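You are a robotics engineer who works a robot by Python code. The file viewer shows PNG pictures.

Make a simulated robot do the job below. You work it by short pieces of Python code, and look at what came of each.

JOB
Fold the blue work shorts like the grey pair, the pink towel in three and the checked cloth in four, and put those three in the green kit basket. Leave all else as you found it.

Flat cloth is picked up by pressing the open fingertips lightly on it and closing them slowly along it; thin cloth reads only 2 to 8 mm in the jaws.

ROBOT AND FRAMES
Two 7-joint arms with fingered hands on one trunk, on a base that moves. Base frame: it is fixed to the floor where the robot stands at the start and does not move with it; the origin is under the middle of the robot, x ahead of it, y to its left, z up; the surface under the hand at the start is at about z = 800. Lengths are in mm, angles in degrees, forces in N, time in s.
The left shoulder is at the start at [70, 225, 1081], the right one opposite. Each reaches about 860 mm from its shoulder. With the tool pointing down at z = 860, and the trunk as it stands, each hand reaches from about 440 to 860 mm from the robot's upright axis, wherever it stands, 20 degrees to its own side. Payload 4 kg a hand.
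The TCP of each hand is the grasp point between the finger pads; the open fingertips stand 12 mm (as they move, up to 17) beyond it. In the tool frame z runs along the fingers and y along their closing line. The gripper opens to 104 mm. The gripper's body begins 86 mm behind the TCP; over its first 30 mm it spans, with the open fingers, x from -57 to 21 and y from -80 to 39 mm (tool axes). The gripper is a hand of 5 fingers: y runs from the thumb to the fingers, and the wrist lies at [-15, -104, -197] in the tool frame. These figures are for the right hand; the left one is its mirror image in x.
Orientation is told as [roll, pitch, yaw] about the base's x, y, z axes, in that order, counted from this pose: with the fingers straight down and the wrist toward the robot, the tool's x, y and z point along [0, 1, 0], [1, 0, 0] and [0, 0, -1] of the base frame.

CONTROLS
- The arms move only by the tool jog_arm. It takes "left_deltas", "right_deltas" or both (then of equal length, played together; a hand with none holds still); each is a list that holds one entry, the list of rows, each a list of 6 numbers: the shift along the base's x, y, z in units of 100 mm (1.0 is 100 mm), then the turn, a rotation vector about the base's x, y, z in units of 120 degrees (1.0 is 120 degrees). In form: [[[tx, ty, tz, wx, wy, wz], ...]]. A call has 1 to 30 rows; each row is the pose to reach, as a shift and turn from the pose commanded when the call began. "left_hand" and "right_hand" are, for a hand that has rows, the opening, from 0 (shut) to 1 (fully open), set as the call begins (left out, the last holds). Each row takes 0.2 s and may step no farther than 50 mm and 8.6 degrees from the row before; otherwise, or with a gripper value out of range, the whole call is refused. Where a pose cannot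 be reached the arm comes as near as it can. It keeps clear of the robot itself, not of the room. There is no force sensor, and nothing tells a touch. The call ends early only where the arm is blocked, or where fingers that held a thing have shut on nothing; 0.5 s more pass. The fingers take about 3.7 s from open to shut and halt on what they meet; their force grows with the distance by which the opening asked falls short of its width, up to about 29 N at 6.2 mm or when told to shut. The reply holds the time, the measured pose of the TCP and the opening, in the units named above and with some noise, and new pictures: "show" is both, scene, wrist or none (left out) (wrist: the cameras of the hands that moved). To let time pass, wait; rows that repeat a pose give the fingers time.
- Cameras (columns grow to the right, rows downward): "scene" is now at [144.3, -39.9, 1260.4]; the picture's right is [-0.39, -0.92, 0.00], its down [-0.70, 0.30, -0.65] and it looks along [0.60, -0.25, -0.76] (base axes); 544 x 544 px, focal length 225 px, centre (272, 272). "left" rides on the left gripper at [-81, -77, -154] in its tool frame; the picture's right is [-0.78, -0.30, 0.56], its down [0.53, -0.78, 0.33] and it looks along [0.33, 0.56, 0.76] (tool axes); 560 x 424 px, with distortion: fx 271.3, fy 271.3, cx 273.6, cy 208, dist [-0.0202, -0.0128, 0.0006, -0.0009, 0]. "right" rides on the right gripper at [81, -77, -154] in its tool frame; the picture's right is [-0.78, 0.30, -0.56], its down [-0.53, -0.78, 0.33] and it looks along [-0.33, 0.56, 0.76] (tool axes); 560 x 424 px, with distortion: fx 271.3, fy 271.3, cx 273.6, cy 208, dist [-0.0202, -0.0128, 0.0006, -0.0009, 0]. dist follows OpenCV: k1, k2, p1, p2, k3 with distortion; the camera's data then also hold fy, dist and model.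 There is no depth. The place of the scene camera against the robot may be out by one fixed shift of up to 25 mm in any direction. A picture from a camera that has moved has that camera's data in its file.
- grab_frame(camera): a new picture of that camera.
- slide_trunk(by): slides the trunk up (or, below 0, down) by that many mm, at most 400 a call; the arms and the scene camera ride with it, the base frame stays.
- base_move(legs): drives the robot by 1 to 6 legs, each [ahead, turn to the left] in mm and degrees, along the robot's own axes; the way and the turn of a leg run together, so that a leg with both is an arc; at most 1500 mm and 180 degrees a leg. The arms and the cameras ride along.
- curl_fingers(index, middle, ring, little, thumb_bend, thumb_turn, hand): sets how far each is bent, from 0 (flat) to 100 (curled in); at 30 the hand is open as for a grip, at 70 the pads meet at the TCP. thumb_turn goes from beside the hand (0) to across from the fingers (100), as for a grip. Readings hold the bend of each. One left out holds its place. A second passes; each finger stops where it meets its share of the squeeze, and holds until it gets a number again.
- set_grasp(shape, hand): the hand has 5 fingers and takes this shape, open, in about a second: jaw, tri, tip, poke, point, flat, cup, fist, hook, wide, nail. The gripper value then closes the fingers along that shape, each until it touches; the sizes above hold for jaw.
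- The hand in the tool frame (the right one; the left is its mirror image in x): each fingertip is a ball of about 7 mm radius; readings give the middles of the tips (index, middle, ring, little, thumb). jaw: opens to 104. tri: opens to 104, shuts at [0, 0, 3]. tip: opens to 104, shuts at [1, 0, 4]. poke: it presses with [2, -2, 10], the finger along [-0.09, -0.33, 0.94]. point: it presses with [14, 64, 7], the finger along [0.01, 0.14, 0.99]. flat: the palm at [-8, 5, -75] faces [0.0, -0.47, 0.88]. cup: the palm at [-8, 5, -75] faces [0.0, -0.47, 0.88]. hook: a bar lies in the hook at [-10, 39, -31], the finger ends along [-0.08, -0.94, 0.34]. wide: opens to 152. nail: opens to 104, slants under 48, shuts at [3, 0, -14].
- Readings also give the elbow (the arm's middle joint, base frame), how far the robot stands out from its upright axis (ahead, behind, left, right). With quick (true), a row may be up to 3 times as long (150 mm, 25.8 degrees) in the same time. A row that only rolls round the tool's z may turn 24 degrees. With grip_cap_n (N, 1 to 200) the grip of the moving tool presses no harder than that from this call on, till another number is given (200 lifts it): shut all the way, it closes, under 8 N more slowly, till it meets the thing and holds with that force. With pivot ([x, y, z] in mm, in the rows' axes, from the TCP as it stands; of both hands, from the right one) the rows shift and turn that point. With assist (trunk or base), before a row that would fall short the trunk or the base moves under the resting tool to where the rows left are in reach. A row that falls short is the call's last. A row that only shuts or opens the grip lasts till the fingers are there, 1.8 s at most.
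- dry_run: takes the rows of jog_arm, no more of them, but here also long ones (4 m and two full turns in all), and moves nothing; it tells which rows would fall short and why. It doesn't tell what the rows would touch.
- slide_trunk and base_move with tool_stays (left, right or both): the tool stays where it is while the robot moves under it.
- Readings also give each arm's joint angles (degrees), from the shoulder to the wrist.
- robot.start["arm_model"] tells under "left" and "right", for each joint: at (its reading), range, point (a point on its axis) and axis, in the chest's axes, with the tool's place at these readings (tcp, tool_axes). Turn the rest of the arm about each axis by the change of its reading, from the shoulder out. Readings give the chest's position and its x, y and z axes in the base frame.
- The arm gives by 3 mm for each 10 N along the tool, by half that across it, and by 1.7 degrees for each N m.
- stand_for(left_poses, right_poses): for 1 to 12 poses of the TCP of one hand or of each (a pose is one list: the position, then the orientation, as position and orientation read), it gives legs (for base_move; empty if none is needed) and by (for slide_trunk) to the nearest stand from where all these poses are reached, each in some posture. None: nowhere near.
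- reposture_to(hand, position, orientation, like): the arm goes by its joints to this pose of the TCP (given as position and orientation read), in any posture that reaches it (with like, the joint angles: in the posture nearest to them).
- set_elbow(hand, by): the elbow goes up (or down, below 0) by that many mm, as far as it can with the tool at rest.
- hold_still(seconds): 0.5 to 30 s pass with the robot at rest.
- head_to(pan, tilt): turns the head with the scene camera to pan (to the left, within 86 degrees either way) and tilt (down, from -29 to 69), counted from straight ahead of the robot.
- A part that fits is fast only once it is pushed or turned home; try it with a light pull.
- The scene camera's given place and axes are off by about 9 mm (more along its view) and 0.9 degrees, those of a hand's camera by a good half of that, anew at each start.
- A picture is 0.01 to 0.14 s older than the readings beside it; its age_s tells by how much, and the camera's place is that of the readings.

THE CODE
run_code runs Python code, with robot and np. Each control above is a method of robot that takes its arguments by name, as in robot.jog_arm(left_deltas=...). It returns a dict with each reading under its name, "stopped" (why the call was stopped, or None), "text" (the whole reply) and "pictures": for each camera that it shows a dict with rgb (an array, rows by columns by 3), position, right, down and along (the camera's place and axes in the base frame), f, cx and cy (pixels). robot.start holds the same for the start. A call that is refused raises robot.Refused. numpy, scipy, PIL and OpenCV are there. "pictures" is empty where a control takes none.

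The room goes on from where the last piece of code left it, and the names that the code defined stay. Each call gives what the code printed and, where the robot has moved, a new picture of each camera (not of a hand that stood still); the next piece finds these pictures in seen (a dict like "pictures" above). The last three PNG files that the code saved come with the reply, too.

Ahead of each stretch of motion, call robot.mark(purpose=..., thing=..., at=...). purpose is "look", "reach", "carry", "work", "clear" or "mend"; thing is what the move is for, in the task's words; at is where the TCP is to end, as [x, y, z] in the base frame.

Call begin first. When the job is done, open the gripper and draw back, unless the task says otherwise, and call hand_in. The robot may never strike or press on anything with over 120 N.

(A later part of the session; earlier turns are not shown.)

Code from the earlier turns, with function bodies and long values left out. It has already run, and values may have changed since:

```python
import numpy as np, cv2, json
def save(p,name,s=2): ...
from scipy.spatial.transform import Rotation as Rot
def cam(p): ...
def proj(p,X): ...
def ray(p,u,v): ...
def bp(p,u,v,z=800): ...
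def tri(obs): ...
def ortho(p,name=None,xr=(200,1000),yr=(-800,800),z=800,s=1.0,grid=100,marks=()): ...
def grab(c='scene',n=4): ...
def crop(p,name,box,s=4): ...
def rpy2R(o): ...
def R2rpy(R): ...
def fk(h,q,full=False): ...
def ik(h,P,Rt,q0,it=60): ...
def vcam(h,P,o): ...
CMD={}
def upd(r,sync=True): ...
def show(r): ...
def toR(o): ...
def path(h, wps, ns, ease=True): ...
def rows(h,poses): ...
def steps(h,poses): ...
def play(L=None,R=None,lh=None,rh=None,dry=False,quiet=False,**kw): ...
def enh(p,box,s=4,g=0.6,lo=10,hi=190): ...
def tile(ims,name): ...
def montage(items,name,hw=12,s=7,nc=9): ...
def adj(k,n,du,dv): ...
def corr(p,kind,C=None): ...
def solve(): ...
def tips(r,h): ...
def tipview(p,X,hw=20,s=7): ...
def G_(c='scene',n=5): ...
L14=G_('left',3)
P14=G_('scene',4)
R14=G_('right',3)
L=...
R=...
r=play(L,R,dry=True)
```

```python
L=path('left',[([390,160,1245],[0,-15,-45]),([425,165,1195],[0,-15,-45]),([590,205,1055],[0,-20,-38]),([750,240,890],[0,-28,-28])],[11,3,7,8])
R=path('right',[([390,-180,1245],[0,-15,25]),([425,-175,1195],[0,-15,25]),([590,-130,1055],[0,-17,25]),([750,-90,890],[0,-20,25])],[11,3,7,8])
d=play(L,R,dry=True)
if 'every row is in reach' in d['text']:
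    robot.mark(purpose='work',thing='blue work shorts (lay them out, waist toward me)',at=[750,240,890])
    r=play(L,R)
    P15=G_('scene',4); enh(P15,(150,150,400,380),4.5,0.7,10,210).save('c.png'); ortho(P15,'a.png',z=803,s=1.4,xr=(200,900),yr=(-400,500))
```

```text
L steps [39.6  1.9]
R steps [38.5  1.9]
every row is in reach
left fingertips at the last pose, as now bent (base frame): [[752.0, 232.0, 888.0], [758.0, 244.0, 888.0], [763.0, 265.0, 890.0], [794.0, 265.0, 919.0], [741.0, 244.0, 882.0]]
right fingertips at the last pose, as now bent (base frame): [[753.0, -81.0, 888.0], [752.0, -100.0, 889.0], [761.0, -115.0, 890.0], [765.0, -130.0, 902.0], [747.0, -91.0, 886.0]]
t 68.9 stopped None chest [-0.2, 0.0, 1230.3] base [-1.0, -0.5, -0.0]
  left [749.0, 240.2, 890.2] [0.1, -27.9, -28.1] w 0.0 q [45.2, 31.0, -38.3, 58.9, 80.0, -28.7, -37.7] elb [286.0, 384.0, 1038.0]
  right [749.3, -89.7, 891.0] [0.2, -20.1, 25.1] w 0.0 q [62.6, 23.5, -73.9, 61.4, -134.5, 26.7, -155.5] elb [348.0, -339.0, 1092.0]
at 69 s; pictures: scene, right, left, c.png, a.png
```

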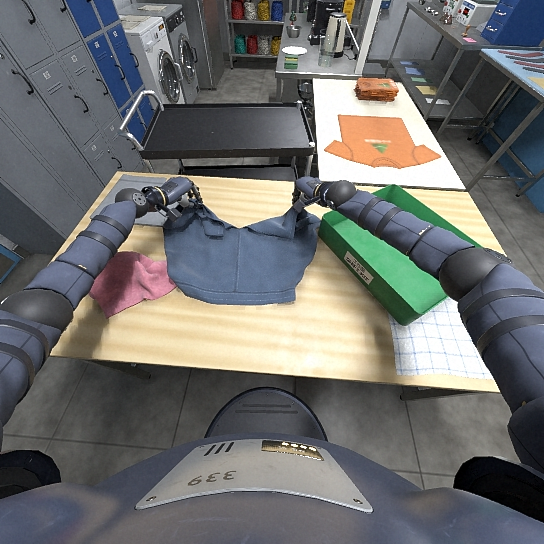

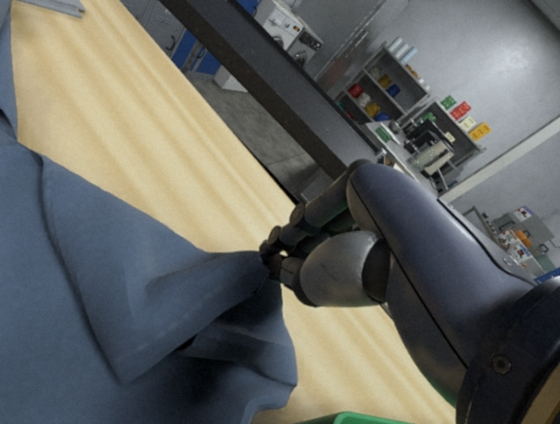

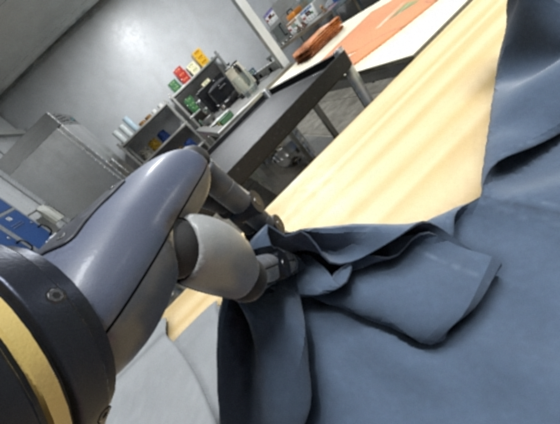

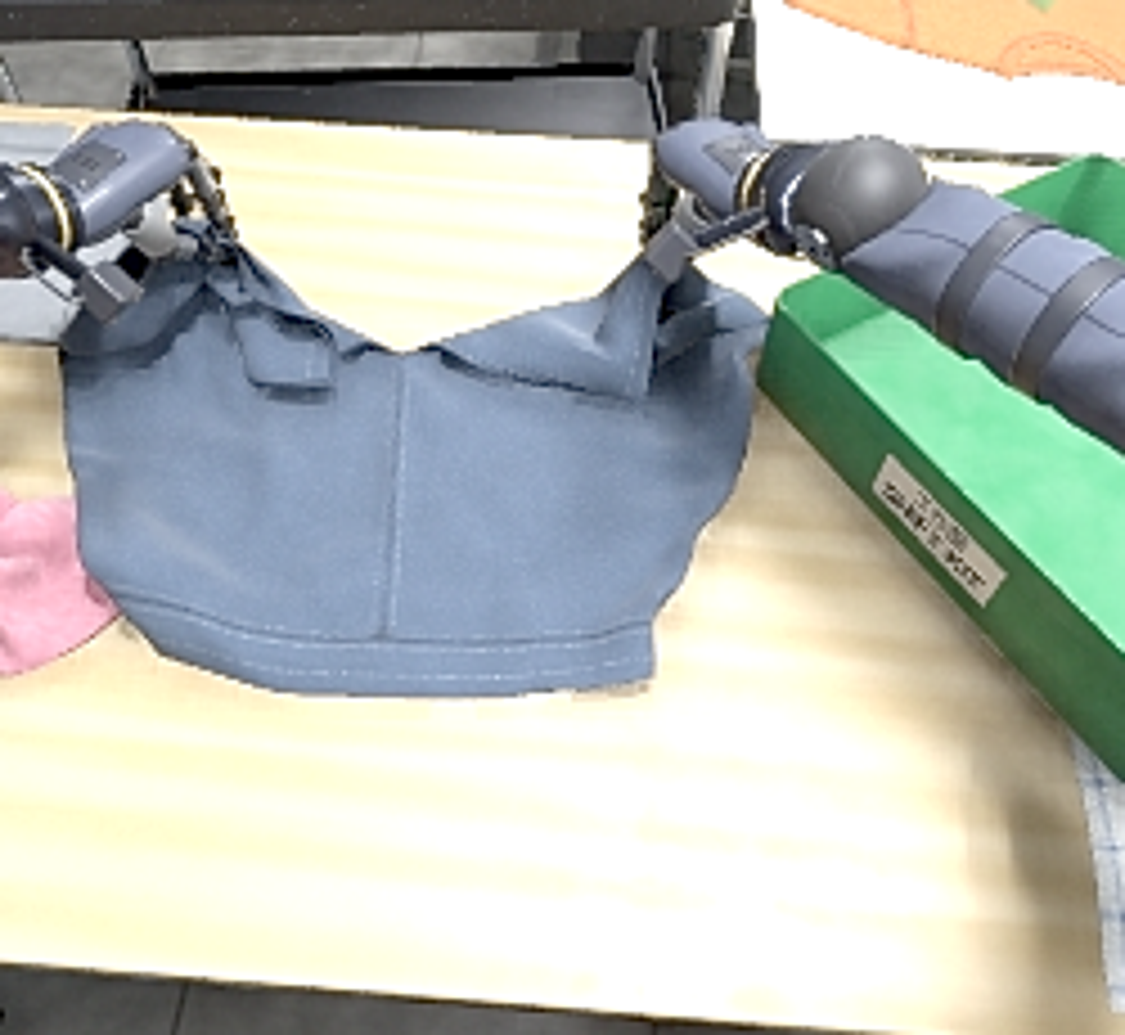

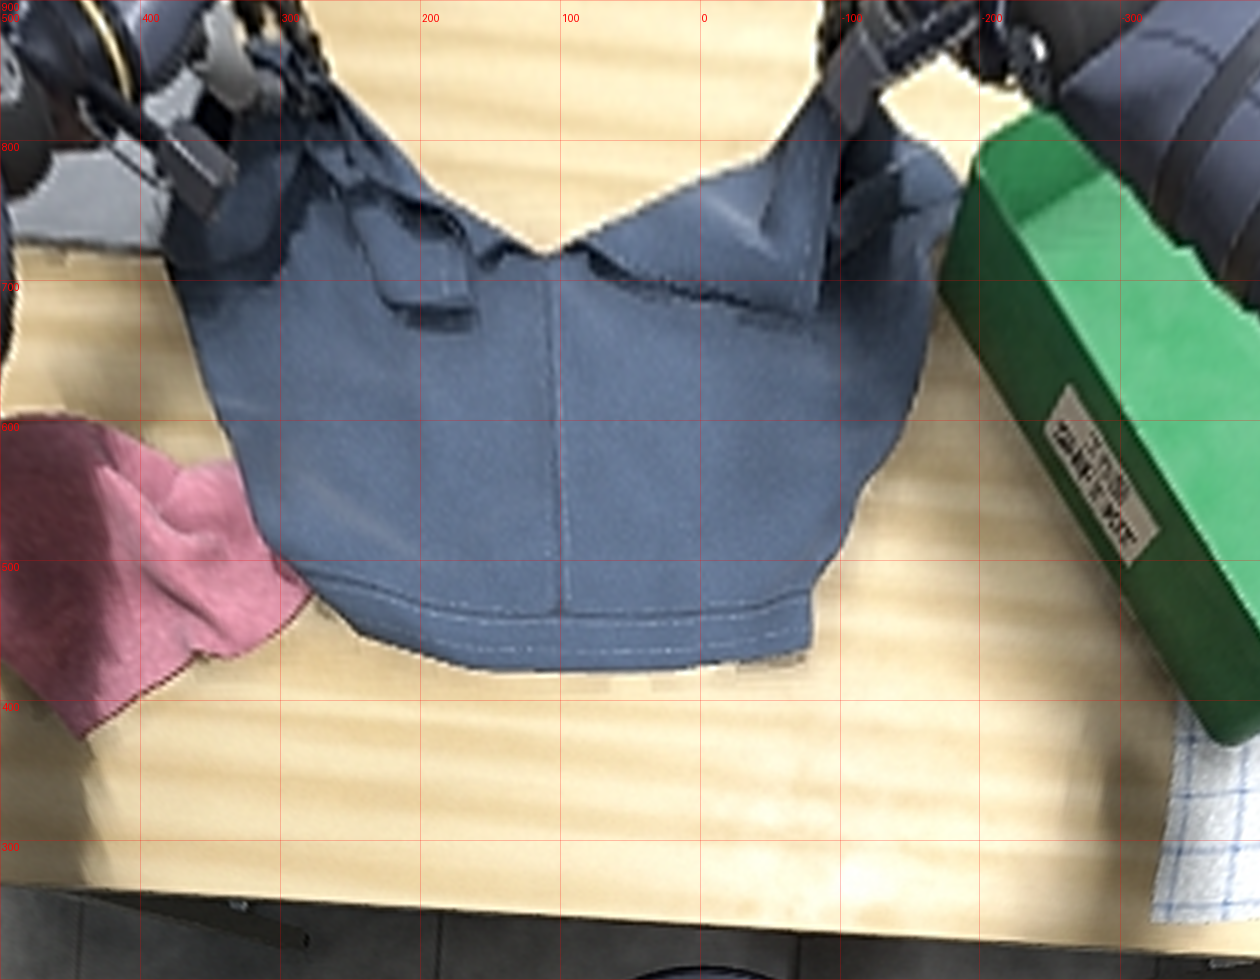

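```python
Hh=np.array([[450,245,805],[490,290,805],[425,100,805],[520,310,815]],float)
for P,o in (([440,170,960],[0,0,40]),([450,150,950],[0,0,25]),([460,190,950],[0,0,25]),([450,190,940],[0,0,45])):
    print(P,o,proj(vcam('right',P,o),Hh).round().tolist())
robot.mark(purpose='clear',thing='blue work shorts (right hem)',at=[750,-90,860])
R=path('right',[([755,-85,862],None),([755,-85,862],None)],[3,3],ease=False)
r=play(R=R[:3],quiet=True)
r=play(R=R[3:],rh=0.6)
robot.mark(purpose='reach',thing='blue work shorts (left waist corner)',at=[460,200,815])
R=path('right',[([720,-85,940],[0,-15,25]),([460,130,955],[0,0,25])],[3,10])
print(steps('right',R))
r=play(R=R)
R16=G_('right',4);P16=G_('scene',4)
enh(R16,(0,0,330,424),2.5,0.7,10,200).save('b.png'); ortho(R16,'a.png',z=805,s=3,xr=(380,650),yr=(50,400),grid=50)
```

```text
[440, 170, 960] [0, 0, 40] [[181.0, 222.0], [197.0, 181.0], [209.0, 352.0], [214.0, 160.0]]
[450, 150, 950] [0, 0, 25] [[148.0, 214.0], [155.0, 166.0], [210.0, 337.0], [169.0, 139.0]]
[460, 190, 950] [0, 0, 25] [[162.0, 249.0], [168.0, 197.0], [226.0, 374.0], [182.0, 169.0]]
[450, 190, 940] [0, 0, 45] [[189.0, 234.0], [209.0, 192.0], [208.0, 381.0], [229.0, 172.0]]
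t 71.4 stopped None chest [0.3, 0.0, 1231.9] base [-1.0, -0.5, -0.0]
  left [749.0, 240.2, 889.6] [0.1, -27.9, -28.1] w 0.0 q [45.1, 30.9, -38.2, 58.8, 80.2, -28.6, -38.1] elb [286.0, 384.0, 1039.0]
  right [754.3, -84.7, 862.5] [0.2, -20.1, 25.1] w 61.9 q [62.9, 20.7, -78.8, 55.0, -133.4, 21.2, -154.3] elb [353.0, -323.0, 1091.0]
(np.float64(52.39054297913231), np.float64(1.775956284153008))
Traceback (most recent call last):
  File "code28", line 12, in <module>
    r=play(R=R)
  File "code5", line 51, in play
    r=robot.jog_arm(**a); upd(r,sync=False)
Refused: row 12 steps farther than a row can; nothing moved
at 71 s; pictures: scene, right
```

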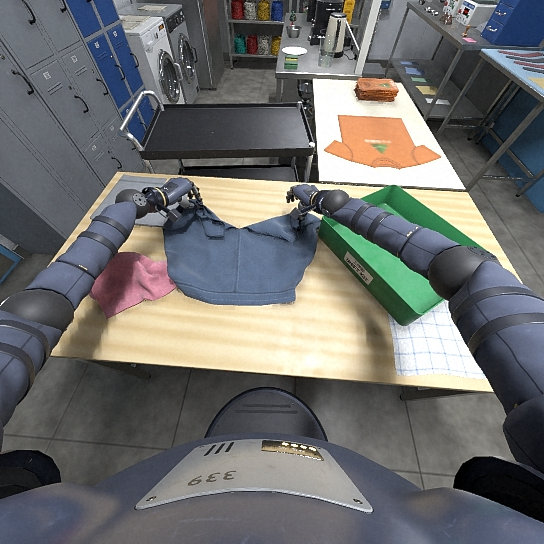

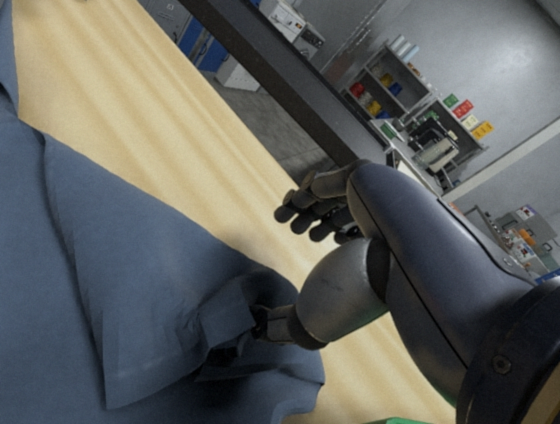

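```python
def auto(h,wps,v=38,w=7.0,minn=2):
    # rows per segment from length and turn, then grow until the steps are legal
    P,Rr=CMD[h]; ns=[]
    for k,wp in enumerate(wps):
        Pn=P if wp[0] is None else np.array(wp[0],float); Rn=Rr if wp[1] is None else toR(wp[1])
        vv=wp[2] if len(wp)>2 else v
        ns.append(max(minn,np.linalg.norm(Pn-P)/vv,np.degrees(Rot.from_matrix(Rn@Rr.T).magnitude())/w)); P,Rr=Pn,Rn
    return np.array(ns)
def go(L=None,R=None,v=38,w=7.0,**kw):
    W={h:x for h,x in (('left',L),('right',R)) if x}
    N={h:auto(h,x,v,w) for h,x in W.items()}
    if len(W)==2 and len(L)==len(R): N['left']=N['right']=np.maximum(N['left'],N['right'])
    f=1.0
    while True:
        P={h:path(h,[a[:2] for a in x],np.ceil(N[h]*f-0.25).astype(int)) for h,x in W.items()}
        if all(steps(h,P[h])[0]<48 and steps(h,P[h])[1]<8.4 for h in P): break
        f*=1.06
    if kw.pop('plan',False): return P
    return play(P.get('left'),P.get('right'),**kw)
r=go(R=[([745,-85,945],[0,-15,25],28),([455,140,955],[0,0,28])])
R16=G_('right',4);P16=G_('scene',4)
enh(R16,(0,0,330,424),2.5,0.7,10,200).save('b.png'); ortho(R16,'a.png',z=805,s=3,xr=(380,650),yr=(50,400),grid=50)
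```

```text
t 75.3 stopped None chest [0.2, 0.1, 1231.8] base [-1.0, -0.5, -0.0]
  left [749.0, 240.3, 889.7] [0.1, -27.9, -28.1] w 0.0 q [45.1, 30.9, -38.2, 58.8, 80.2, -28.6, -38.1] elb [286.0, 384.0, 1039.0]
  right [453.6, 140.1, 955.1] [0.0, 0.0, 28.1] w 61.9 q [71.0, 4.6, -86.1, 102.4, -142.4, 82.1, -111.3] elb [383.0, -232.0, 1126.0]
at 75 s; pictures: scene, right, b.png, a.png
```

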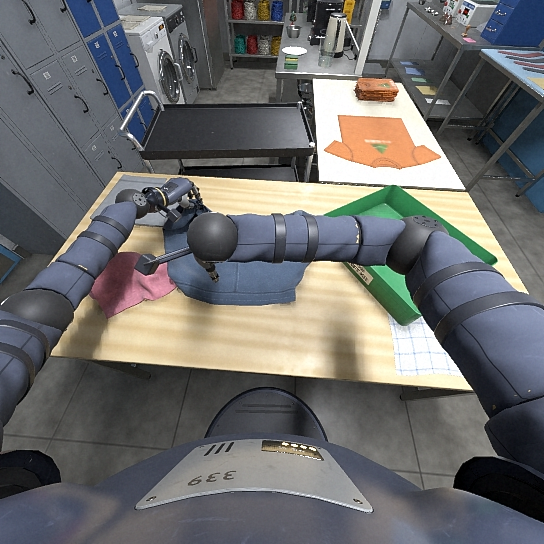

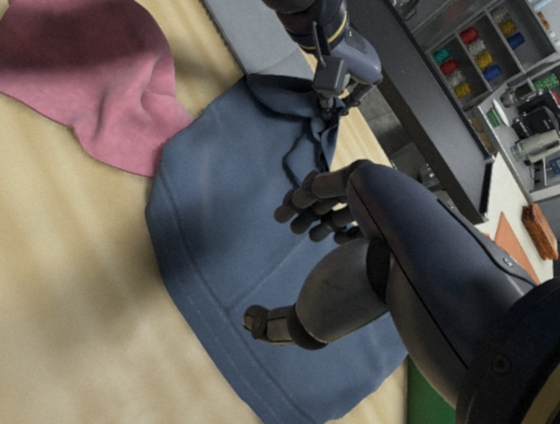

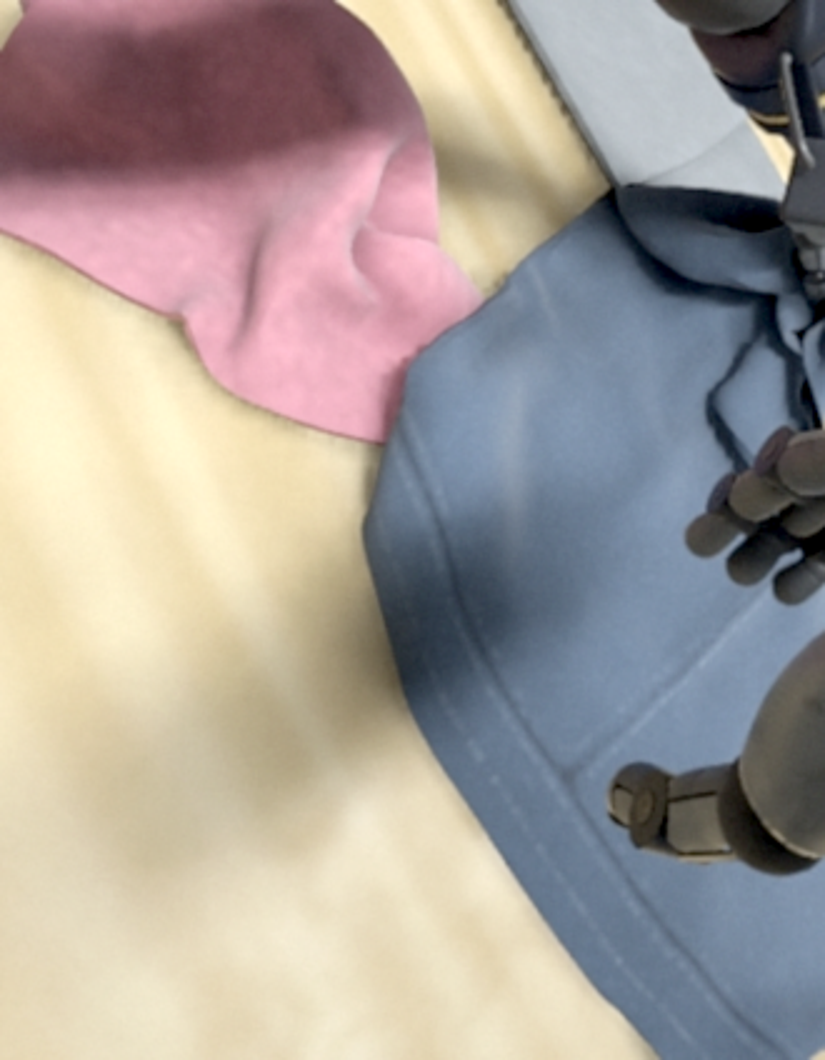

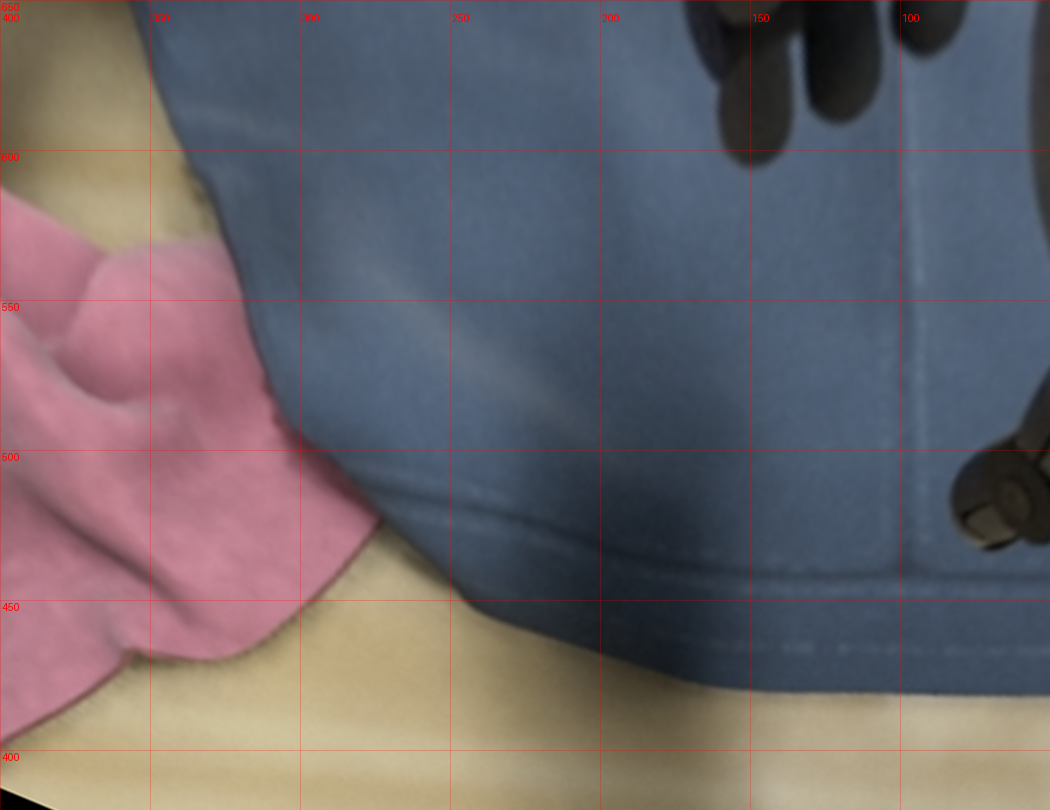

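```python
def pinch(L=False,R=False,n=8,**kw):
    a={}
    if L: a['L']=[CMD['left']]*n; a['lh']=0.0
    if R: a['R']=[CMD['right']]*n; a['rh']=0.0
    r=play(**a,**kw)
    for h,f in(('left',L),('right',R)):
        if f: print(h,r[h+'_fingertips'])
    return r
robot.mark(purpose='reach',thing='blue work shorts (waistband by the tucked corner)',at=[470,190,813])
r=go(R=[([470,190,860],[0,0,20]),([470,190,825],None,20),([470,190,813],None,5)],rh=0.65)
Ra=G_('right',2)
r=pinch(R=True,n=2)
Rb=G_('right',2)
tile([enh(Ra,(150,140,370,360),3.4,0.7,10,200),enh(Rb,(150,140,370,360),3.4,0.7,10,200)],'a.png')
```

```text
t 77.2 stopped None chest [0.2, 0.1, 1230.8] base [-1.0, -0.5, -0.0]
  left [749.0, 240.3, 889.8] [0.1, -27.9, -28.1] w 0.0 q [45.1, 31.0, -38.3, 58.9, 80.1, -28.7, -37.8] elb [286.0, 384.0, 1038.0]
  right [469.0, 190.2, 813.5] [-0.1, -0.1, 20.1] w 66.2 q [59.2, -7.1, -95.9, 77.4, -156.1, 70.7, -103.2] elb [348.0, -165.0, 1063.0]
t 81.1 stopped None chest [-0.1, -0.0, 1230.8] base [-1.0, -0.5, -0.0]
  left [748.7, 240.3, 889.9] [0.1, -27.9, -28.0] w 0.0 q [45.1, 31.0, -38.3, 58.9, 80.0, -28.6, -37.7] elb [286.0, 384.0, 1038.0]
  right [469.5, 190.5, 815.2] [-0.1, -0.1, 20.2] w 0.0 q [59.3, -7.1, -95.7, 77.4, -155.9, 70.7, -103.3] elb [349.0, -165.0, 1063.0]
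right [[6.5, 4.0, 5.0], [-14.5, 4.5, 4.3], [-26.8, -0.2, 1.0], [-42.2, 1.8, -11.3], [0.6, -11.2, 2.9]]
at 81 s; pictures: scene, right, a.png
```

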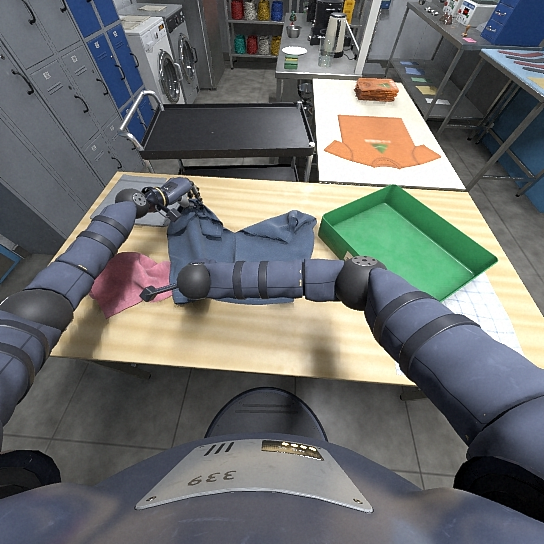

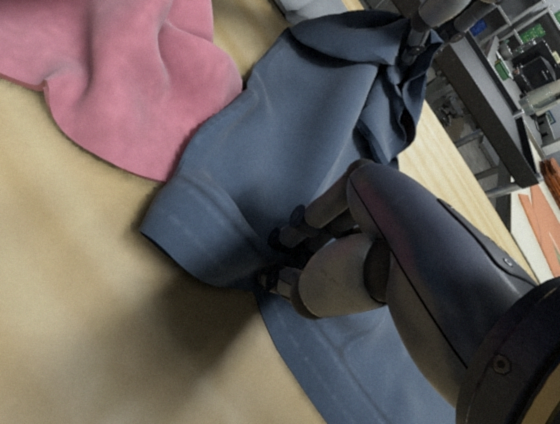

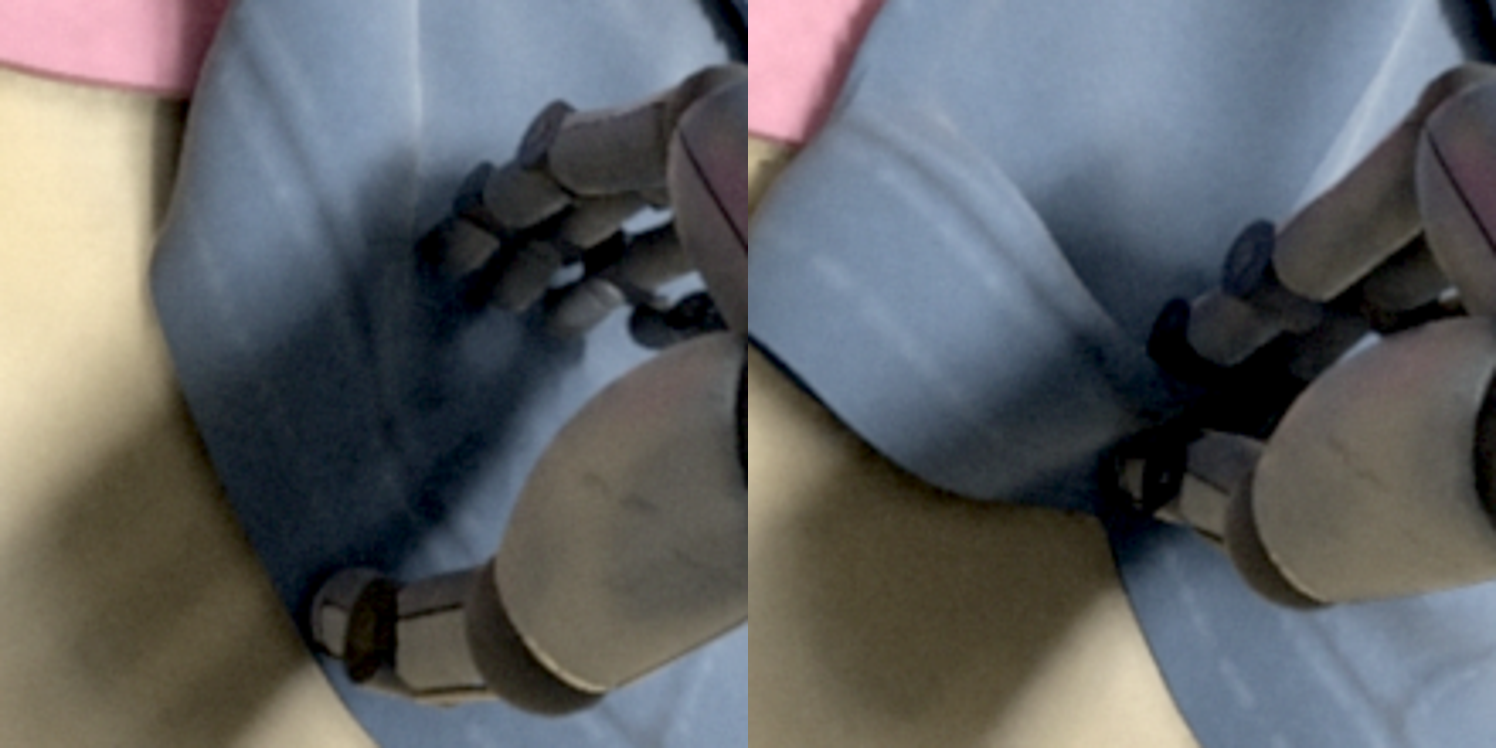

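```python
robot.mark(purpose='work',thing='blue work shorts (free the waist corner)',at=[455,190,825])
r=go(R=[([455,190,824],None,8)],quiet=True)
r=play(R=[CMD['right']]*2,rh=0.62,quiet=True)
robot.mark(purpose='reach',thing='blue work shorts (left waist corner)',at=[450,260,813])
r=go(R=[([452,195,860],None,20),([440,225,890],[0,0,35])])
R17=G_('right',4)
enh(R17,(0,0,330,424),2.5,0.7,10,200).save('b.png'); ortho(R17,'a.png',z=805,s=3,xr=(340,620),yr=(50,400),grid=50)
```

```text
t 85.3 stopped None chest [0.3, 0.2, 1231.3] base [-1.0, -0.5, -0.0]
  left [749.0, 240.4, 889.7] [0.1, -27.9, -28.1] w 0.0 q [45.1, 31.0, -38.3, 58.9, 80.1, -28.6, -38.0] elb [286.0, 384.0, 1038.0]
  right [439.2, 225.3, 890.5] [-0.3, -0.1, 35.1] w 64.8 q [66.1, -8.4, -92.3, 85.1, -146.8, 71.6, -115.3] elb [365.0, -157.0, 1100.0]
at 85 s; pictures: scene, right, b.png, a.png
```

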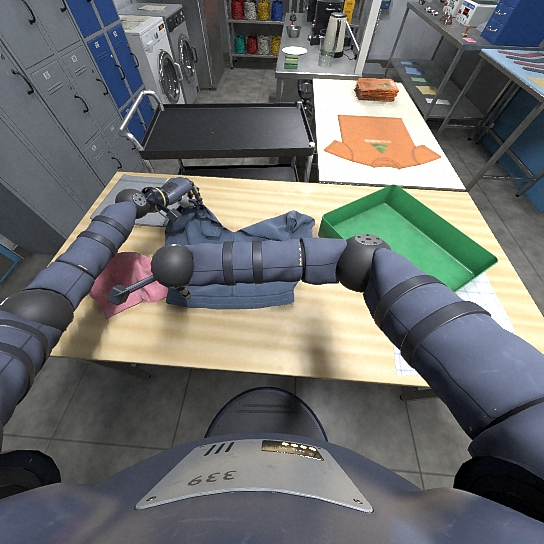

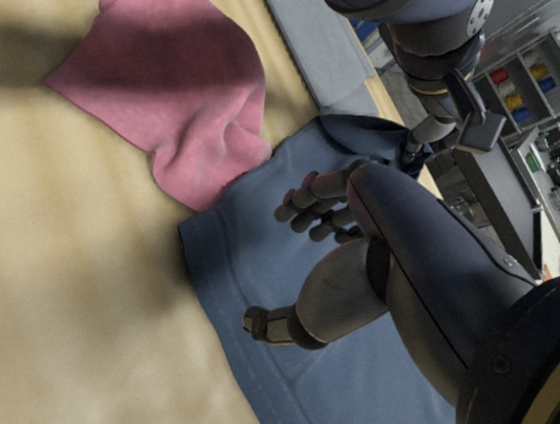

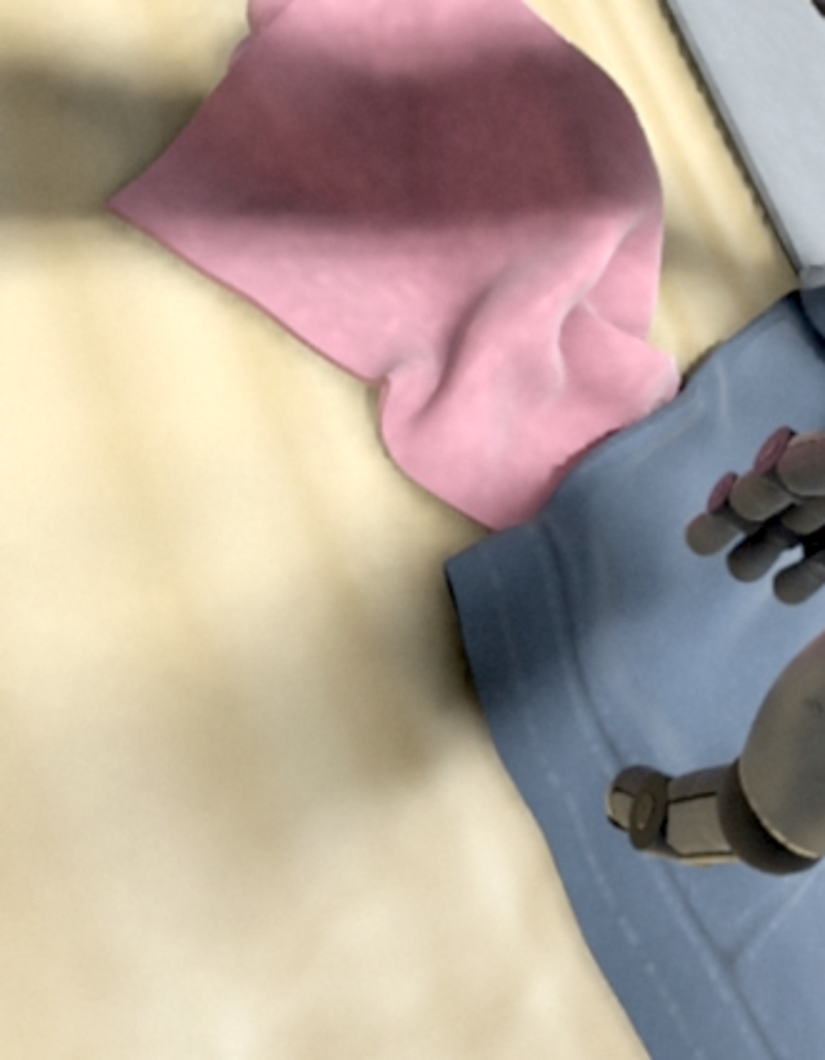

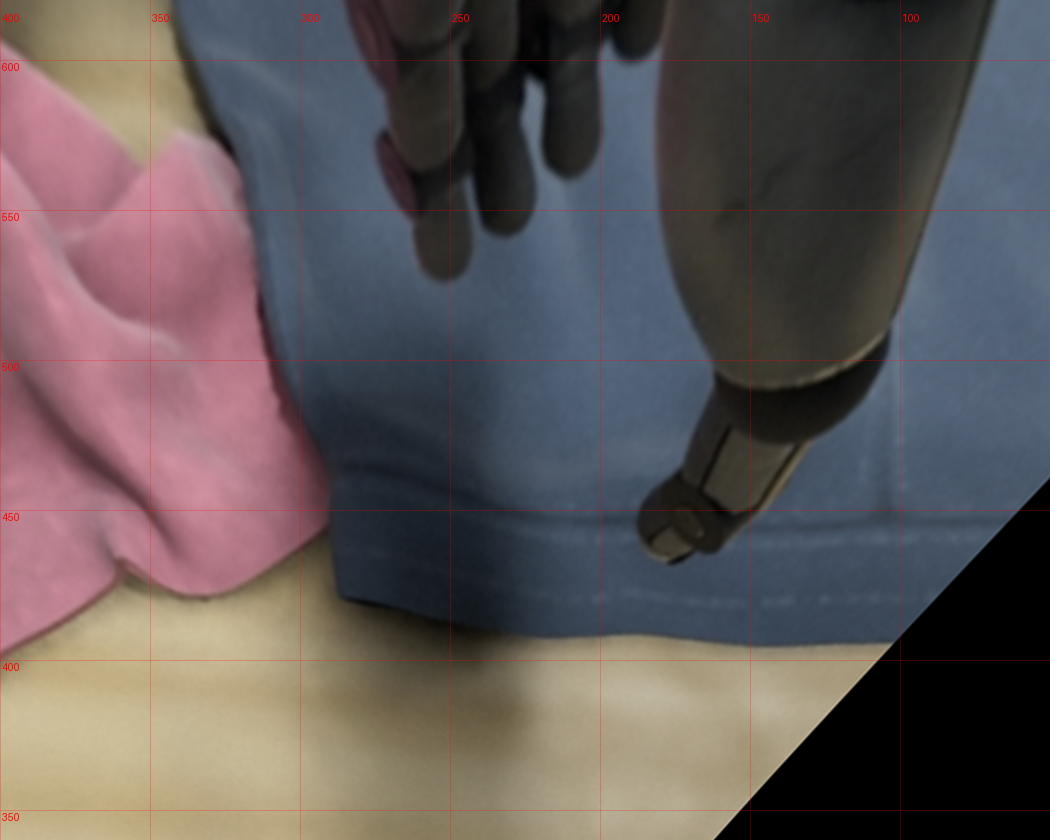

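```python
robot.mark(purpose='reach',thing='blue work shorts (left waist corner)',at=[426,248,813])
P=go(R=[([426,248,850],[0,0,88]),([426,248,825],None,15),([426,248,813],None,5)],plan=True)
d=play(R=P['right'],dry=True)
if 'every row is in reach' in d['text']:
    r=play(R=P['right'],rh=0.58)
    Ra=G_('right',2); print(tips(r,'right').round())
    r=play(R=path('right',[([426,222,813],None)],[10],ease=False),rh=0.0); print(r['right_fingertips'])
    Rb=G_('right',2)
    tile([enh(Ra,(150,140,370,360),3.4,0.6,5,200),enh(Rb,(150,140,370,360),3.4,0.6,5,200)],'a.png')
```

```text
R steps [14.5  7.1]
right hand would fall short: row 8, 9, 10, 11, 12, 13 (row 8: joint 7 at its end (1 is at the shoulder); short by 8.0 mm and 6.0 degrees; another posture of the arm reaches the last pose; with assist the robot looks for a place from which the rows are in reach)
right fingertips at the last pose, as now bent (base frame): [[421.0, 287.0, 809.0], [438.0, 287.0, 809.0], [454.0, 286.0, 813.0], [470.0, 289.0, 825.0], [424.0, 208.0, 810.0]]
at 85 s; pictures: scene
```

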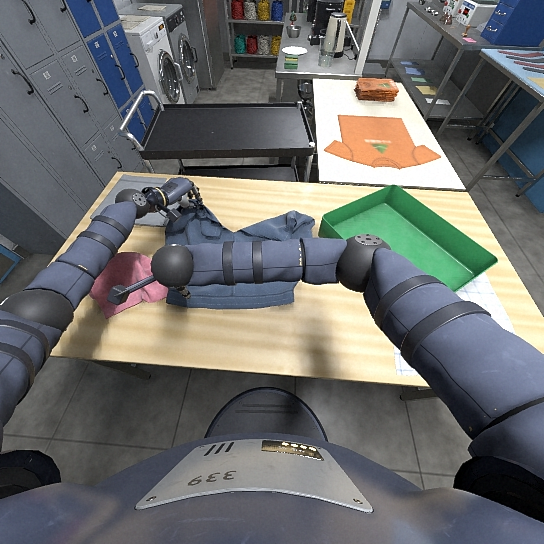

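```python
robot.mark(purpose='reach',thing='blue work shorts (left waist corner; wrist posture changed on the way)',at=[426,248,813])
r=go(R=[([470,-40,1010],[0,0,40])],v=42)
q=np.array(r['right_joint angles']); like=q.copy(); like[4]+=180; like[5]*=-1; like[6]+=180
tgt=([450,20,990],[0,0,70])
q2,e=ik('right',np.array(tgt[0])-np.array(r['chest position']),rpy2R(tgt[1]),like); print(q2.round(),e)
try:
    r=upd(robot.reposture_to(hand='right',position=tgt[0],orientation=tgt[1],like=[float(a) for a in q2]),sync=False)
    CMD['right']=(np.array(tgt[0],float),rpy2R(tgt[1])); show(r)
except robot.Refused as e: print('refused',e)
```

```text
t 87.2 stopped None chest [0.2, -0.0, 1231.1] base [-1.0, -0.5, -0.0]
  left [749.0, 240.1, 889.7] [0.1, -27.9, -28.1] w 0.0 q [45.1, 31.0, -38.3, 58.9, 80.1, -28.6, -37.9] elb [286.0, 384.0, 1038.0]
  right [469.1, -39.8, 1010.2] [0.1, -0.4, 40.0] w 64.8 q [76.8, 39.7, -79.9, 122.1, -123.1, 68.7, -135.5] elb [330.0, -421.0, 1174.0]
[ 77.  32. -83. 113.  73. -58.  11.] 0.24761059908049876
t 92.0 stopped None chest [0.3, 0.1, 1230.6] base [-1.0, -0.5, -0.0]
  left [749.2, 240.1, 890.0] [0.1, -27.9, -28.1] w 0.0 q [45.2, 31.0, -38.4, 59.0, 80.0, -28.6, -37.7] elb [286.0, 384.0, 1038.0]
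  right [449.9, 20.5, 989.9] [0.0, 0.0, 69.7] w 64.8 q [75.7, 32.0, -81.5, 112.9, 72.2, -59.0, 11.4] elb [352.0, -383.0, 1162.0]
at 92 s; pictures: scene, right
```

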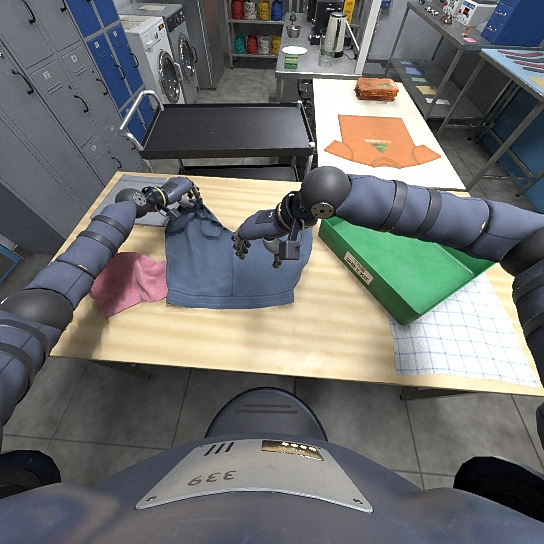

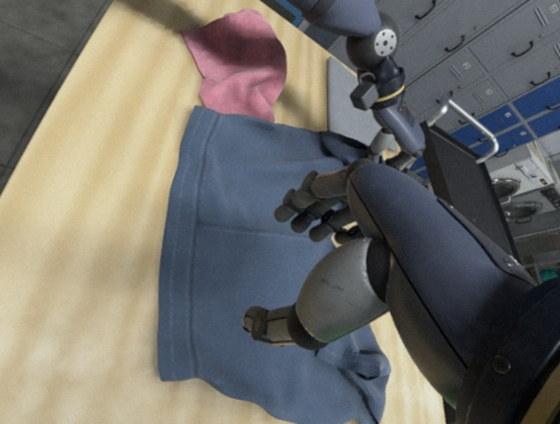

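```python
R18=G_('right',4);P18=G_('scene',5)
ortho(R18,'a.png',z=806,s=2,xr=(340,800),yr=(-200,400),grid=50)
ortho(P18,'b.png',z=806,s=2,xr=(340,800),yr=(-200,400),grid=50)
print(tri([(R18,193,105.5),(P18,166.5,303),(R17,177.8,226)]))
print(tri([(R18,159.5,380.5),(P18,294.5,303)]))
montage([('a',R18,193,105.5),('b',P18,166.5,303),('c',R17,177.8,226),('d',R18,159.5,380.5),('e',P18,294.5,303)],'m.png',nc=5)
```

```text
(array([415.5764749 , 284.182302  , 816.43120384]), [array([ 0.3, -0.2]), array([ 0.2, -0.2]), array([-1.3,  0.3])])
(array([428.9815081 , -76.98296204, 802.00565744]), [array([0. , 0.4]), array([-0.1,  0. ])])
at 92 s; pictures: a.png, b.png, m.png
```

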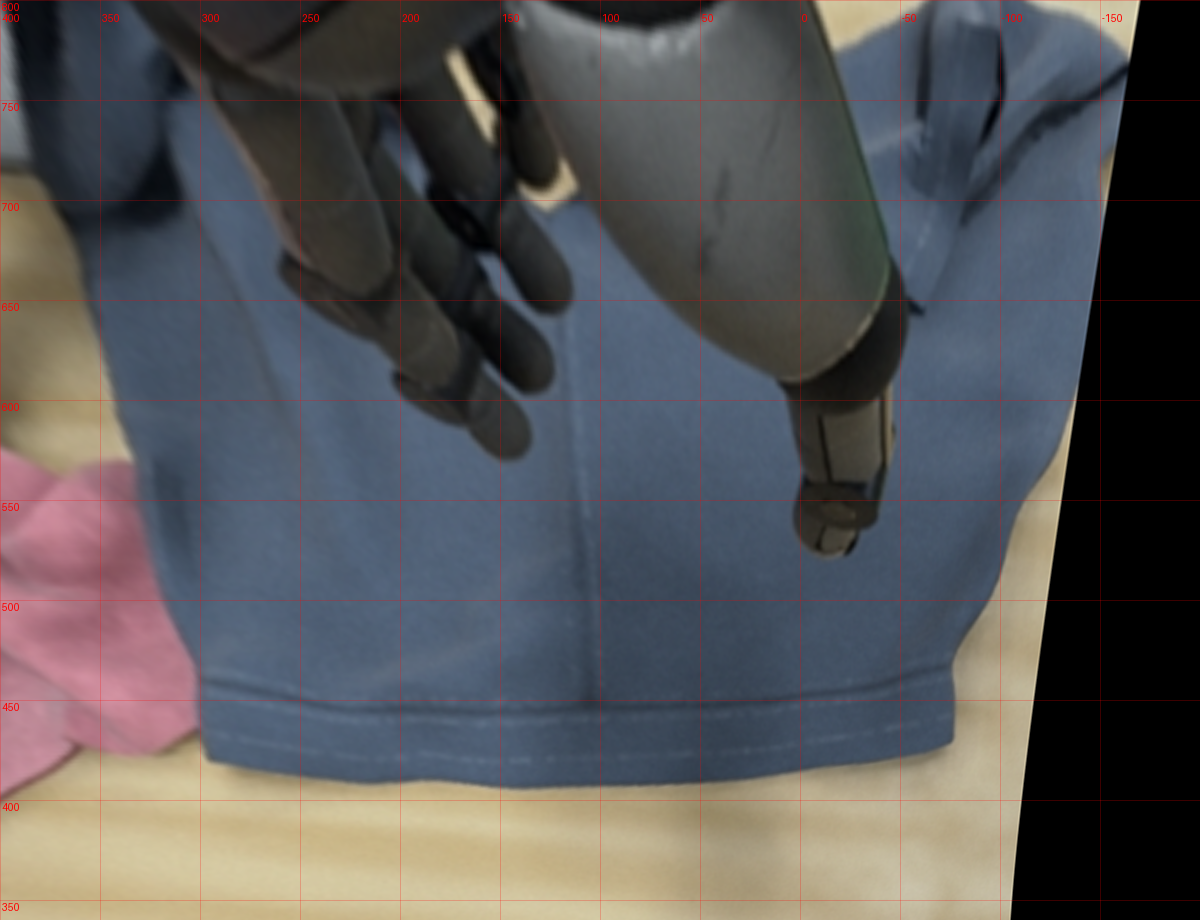

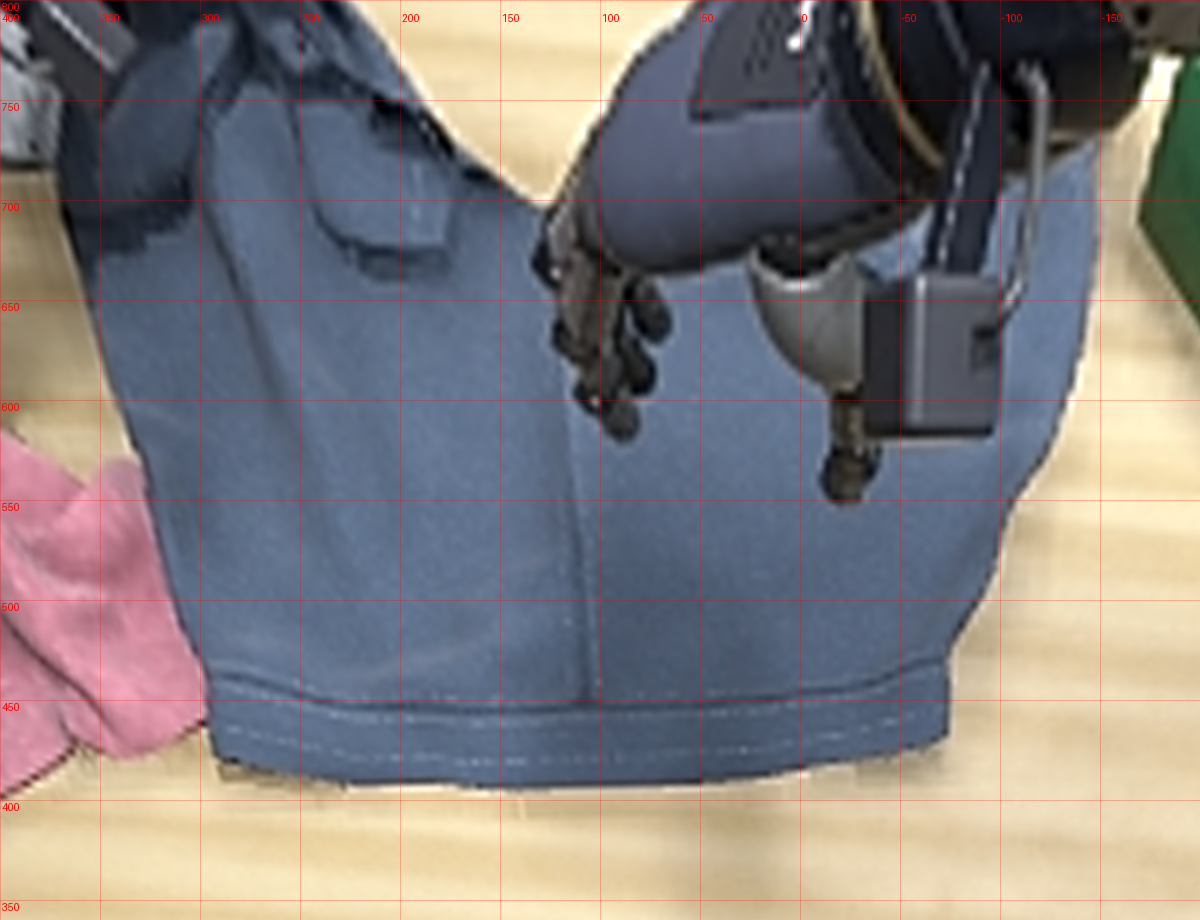

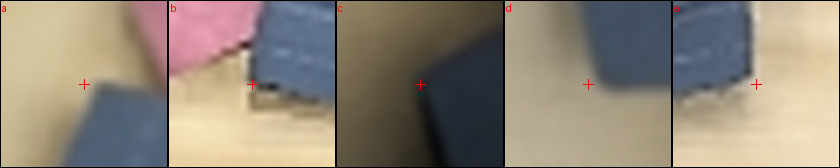

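```python
robot.mark(purpose='reach',thing='blue work shorts (left waist corner)',at=[426,245,813])
P=go(R=[([426,245,865],[0,0,88]),([426,245,825],None,20),([426,245,813],None,5)],plan=True)
d=play(R=P['right'],dry=True)
if 'every row is in reach' in d['text']:
    r=play(R=P['right'],rh=0.58)
    Ra=G_('right',2); print(tips(r,'right').round())
    r=play(R=path('right',[([426,219,813],None)],[10],ease=False),rh=0.0); print(r['right_fingertips'])
    Rb=G_('right',2)
    tile([enh(Ra,(150,140,370,360),3.4,0.6,5,200),enh(Rb,(150,140,370,360),3.4,0.6,5,200)],'a.png')
```

```text
R steps [45.2  2.1]
every row is in reach
right fingertips at the last pose, as now bent (base frame): [[421.0, 284.0, 809.0], [438.0, 284.0, 809.0], [455.0, 283.0, 813.0], [470.0, 285.0, 825.0], [425.0, 205.0, 810.0]]
t 95.3 stopped None chest [0.1, 0.0, 1231.7] base [-1.0, -0.5, -0.0]
  left [749.1, 240.0, 890.0] [0.1, -27.9, -28.1] w 0.0 q [45.1, 30.9, -38.3, 58.8, 80.2, -28.6, -38.0] elb [286.0, 384.0, 1039.0]
  right [425.6, 245.5, 814.3] [0.0, -0.4, 88.1] w 60.1 q [60.6, -9.2, -92.5, 64.7, 72.3, -43.7, -16.1] elb [351.0, -153.0, 1073.0]
[[421. 283. 811.]
 [438. 282. 811.]
 [455. 283. 815.]
 [470. 284. 827.]
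 [424. 208. 811.]]
t 97.8 stopped None chest [-0.2, 0.1, 1231.7] base [-1.0, -0.5, -0.0]
  left [748.9, 240.2, 890.3] [0.1, -27.9, -28.1] w 0.0 q [45.2, 30.9, -38.3, 58.8, 80.2, -28.6, -38.0] elb [286.0, 384.0, 1039.0]
  right [425.8, 220.5, 815.0] [-0.1, -0.1, 88.2] w 0.0 q [60.9, -4.6, -92.5, 70.2, 71.2, -44.3, -14.7] elb [356.0, -179.0, 1072.0]
[[6.9, 3.4, 3.5], [-11.5, 4.6, 5.3], [-27.3, -0.5, 1.3], [-43.3, 3.1, -12.2], [0.0, -13.5, 3.7]]
at 98 s; pictures: scene, right, a.png
```

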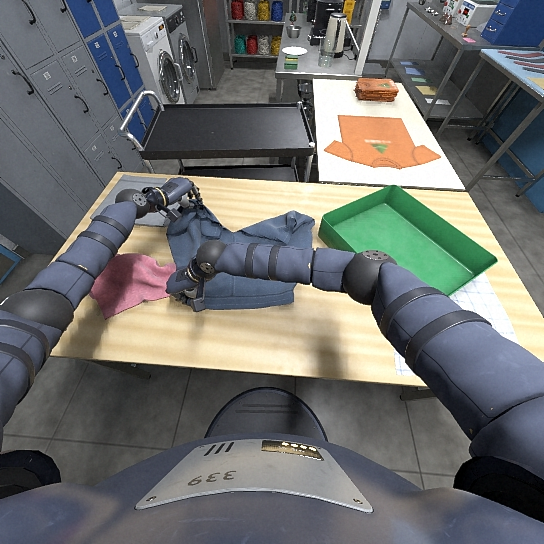

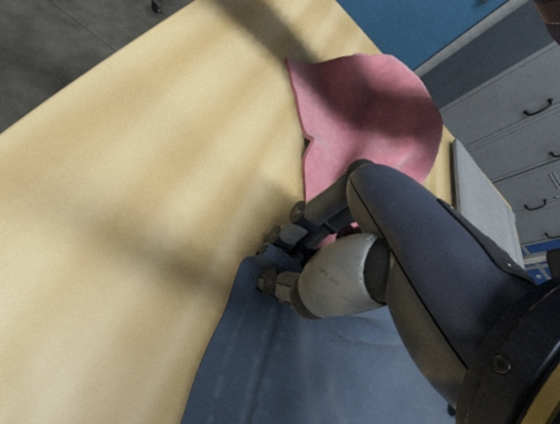

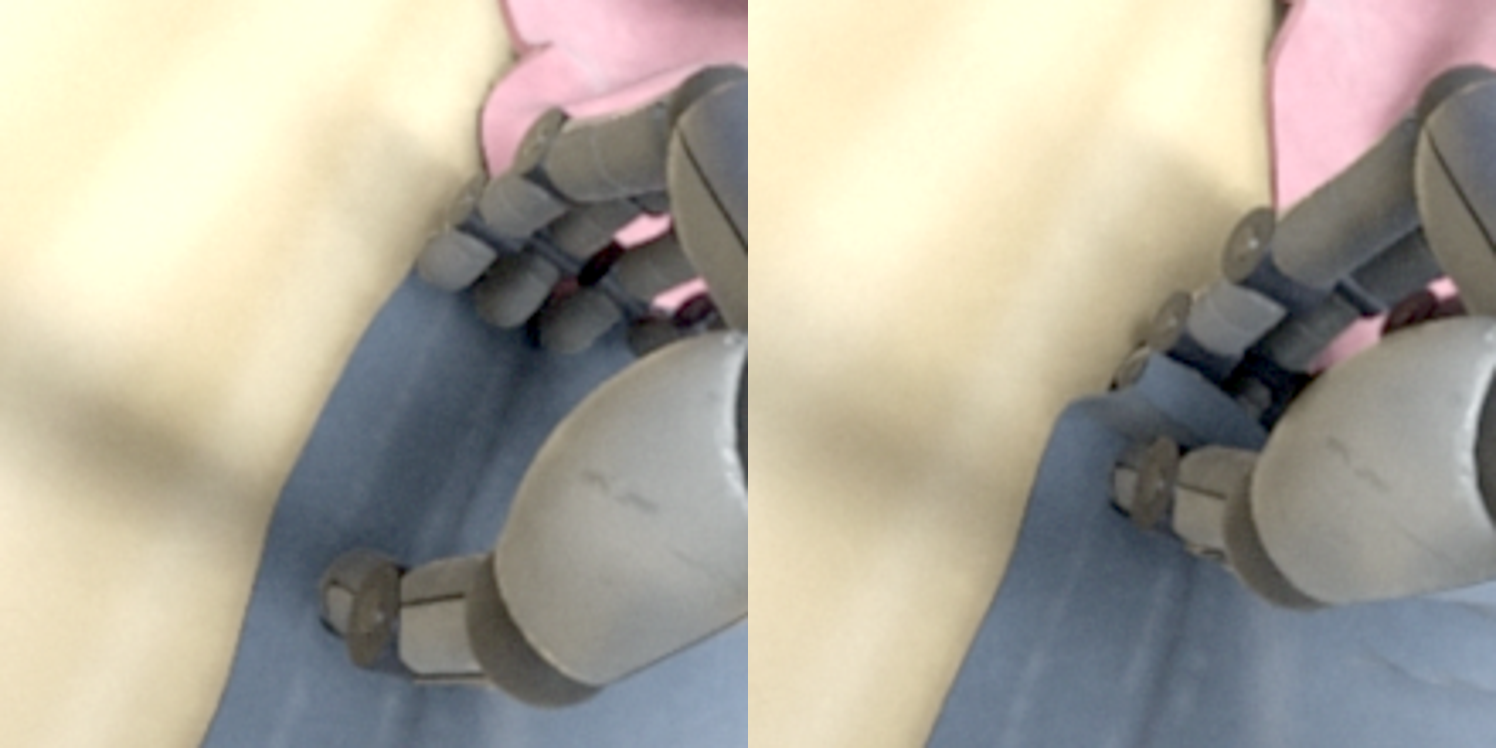

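```python
robot.mark(purpose='work',thing='blue work shorts (fold leg on leg)',at=[430,0,835])
Lw=[([745,225,950],[0,-28,-30]),([742,130,1010],[0,-28,-35]),([738,40,975],[0,-28,-40]),([735,-30,915],[0,-30,-42])]
Rw=[([425,195,860],[0,-5,88],16),([425,122,895],[0,-15,88],20),([427,52,875],[0,-25,88],20),([430,2,838],[0,-32,88],16)]
P=go(Lw,Rw,plan=True); d=play(P['left'],P['right'],dry=True); n=len(P['left']); print(n)
if 'every row is in reach' in d['text']:
    k=n//2
    r=play(P['left'][:k],P['right'][:k])
    REST=(P['left'][k:],P['right'][k:])
```

```text
L steps [35.2  1.3]
R steps [24.2  2.6]
every row is in reach
left fingertips at the last pose, as now bent (base frame): [[735.0, -39.0, 913.0], [743.0, -27.0, 913.0], [750.0, -8.0, 915.0], [783.0, -16.0, 945.0], [726.0, -26.0, 907.0]]
right fingertips at the last pose, as now bent (base frame): [[424.0, 8.0, 837.0], [441.0, 7.0, 835.0], [457.0, 2.0, 837.0], [473.0, -4.0, 849.0], [430.0, -8.0, 827.0]]
16
t 100.1 stopped None chest [0.4, 1.1, 1231.8] base [-1.0, -0.5, -0.0]
  left [741.7, 130.8, 1009.4] [-0.2, -27.9, -35.0] w 0.0 q [54.5, 28.3, -42.5, 73.0, 63.3, -40.3, -13.1] elb [320.0, 369.0, 1071.0]
  right [425.1, 123.0, 894.5] [0.2, -14.9, 87.8] w 0.0 q [60.7, 21.4, -85.3, 98.5, 77.2, -37.4, -18.9] elb [345.0, -327.0, 1080.0]
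at 100 s; pictures: scene, right, left
```

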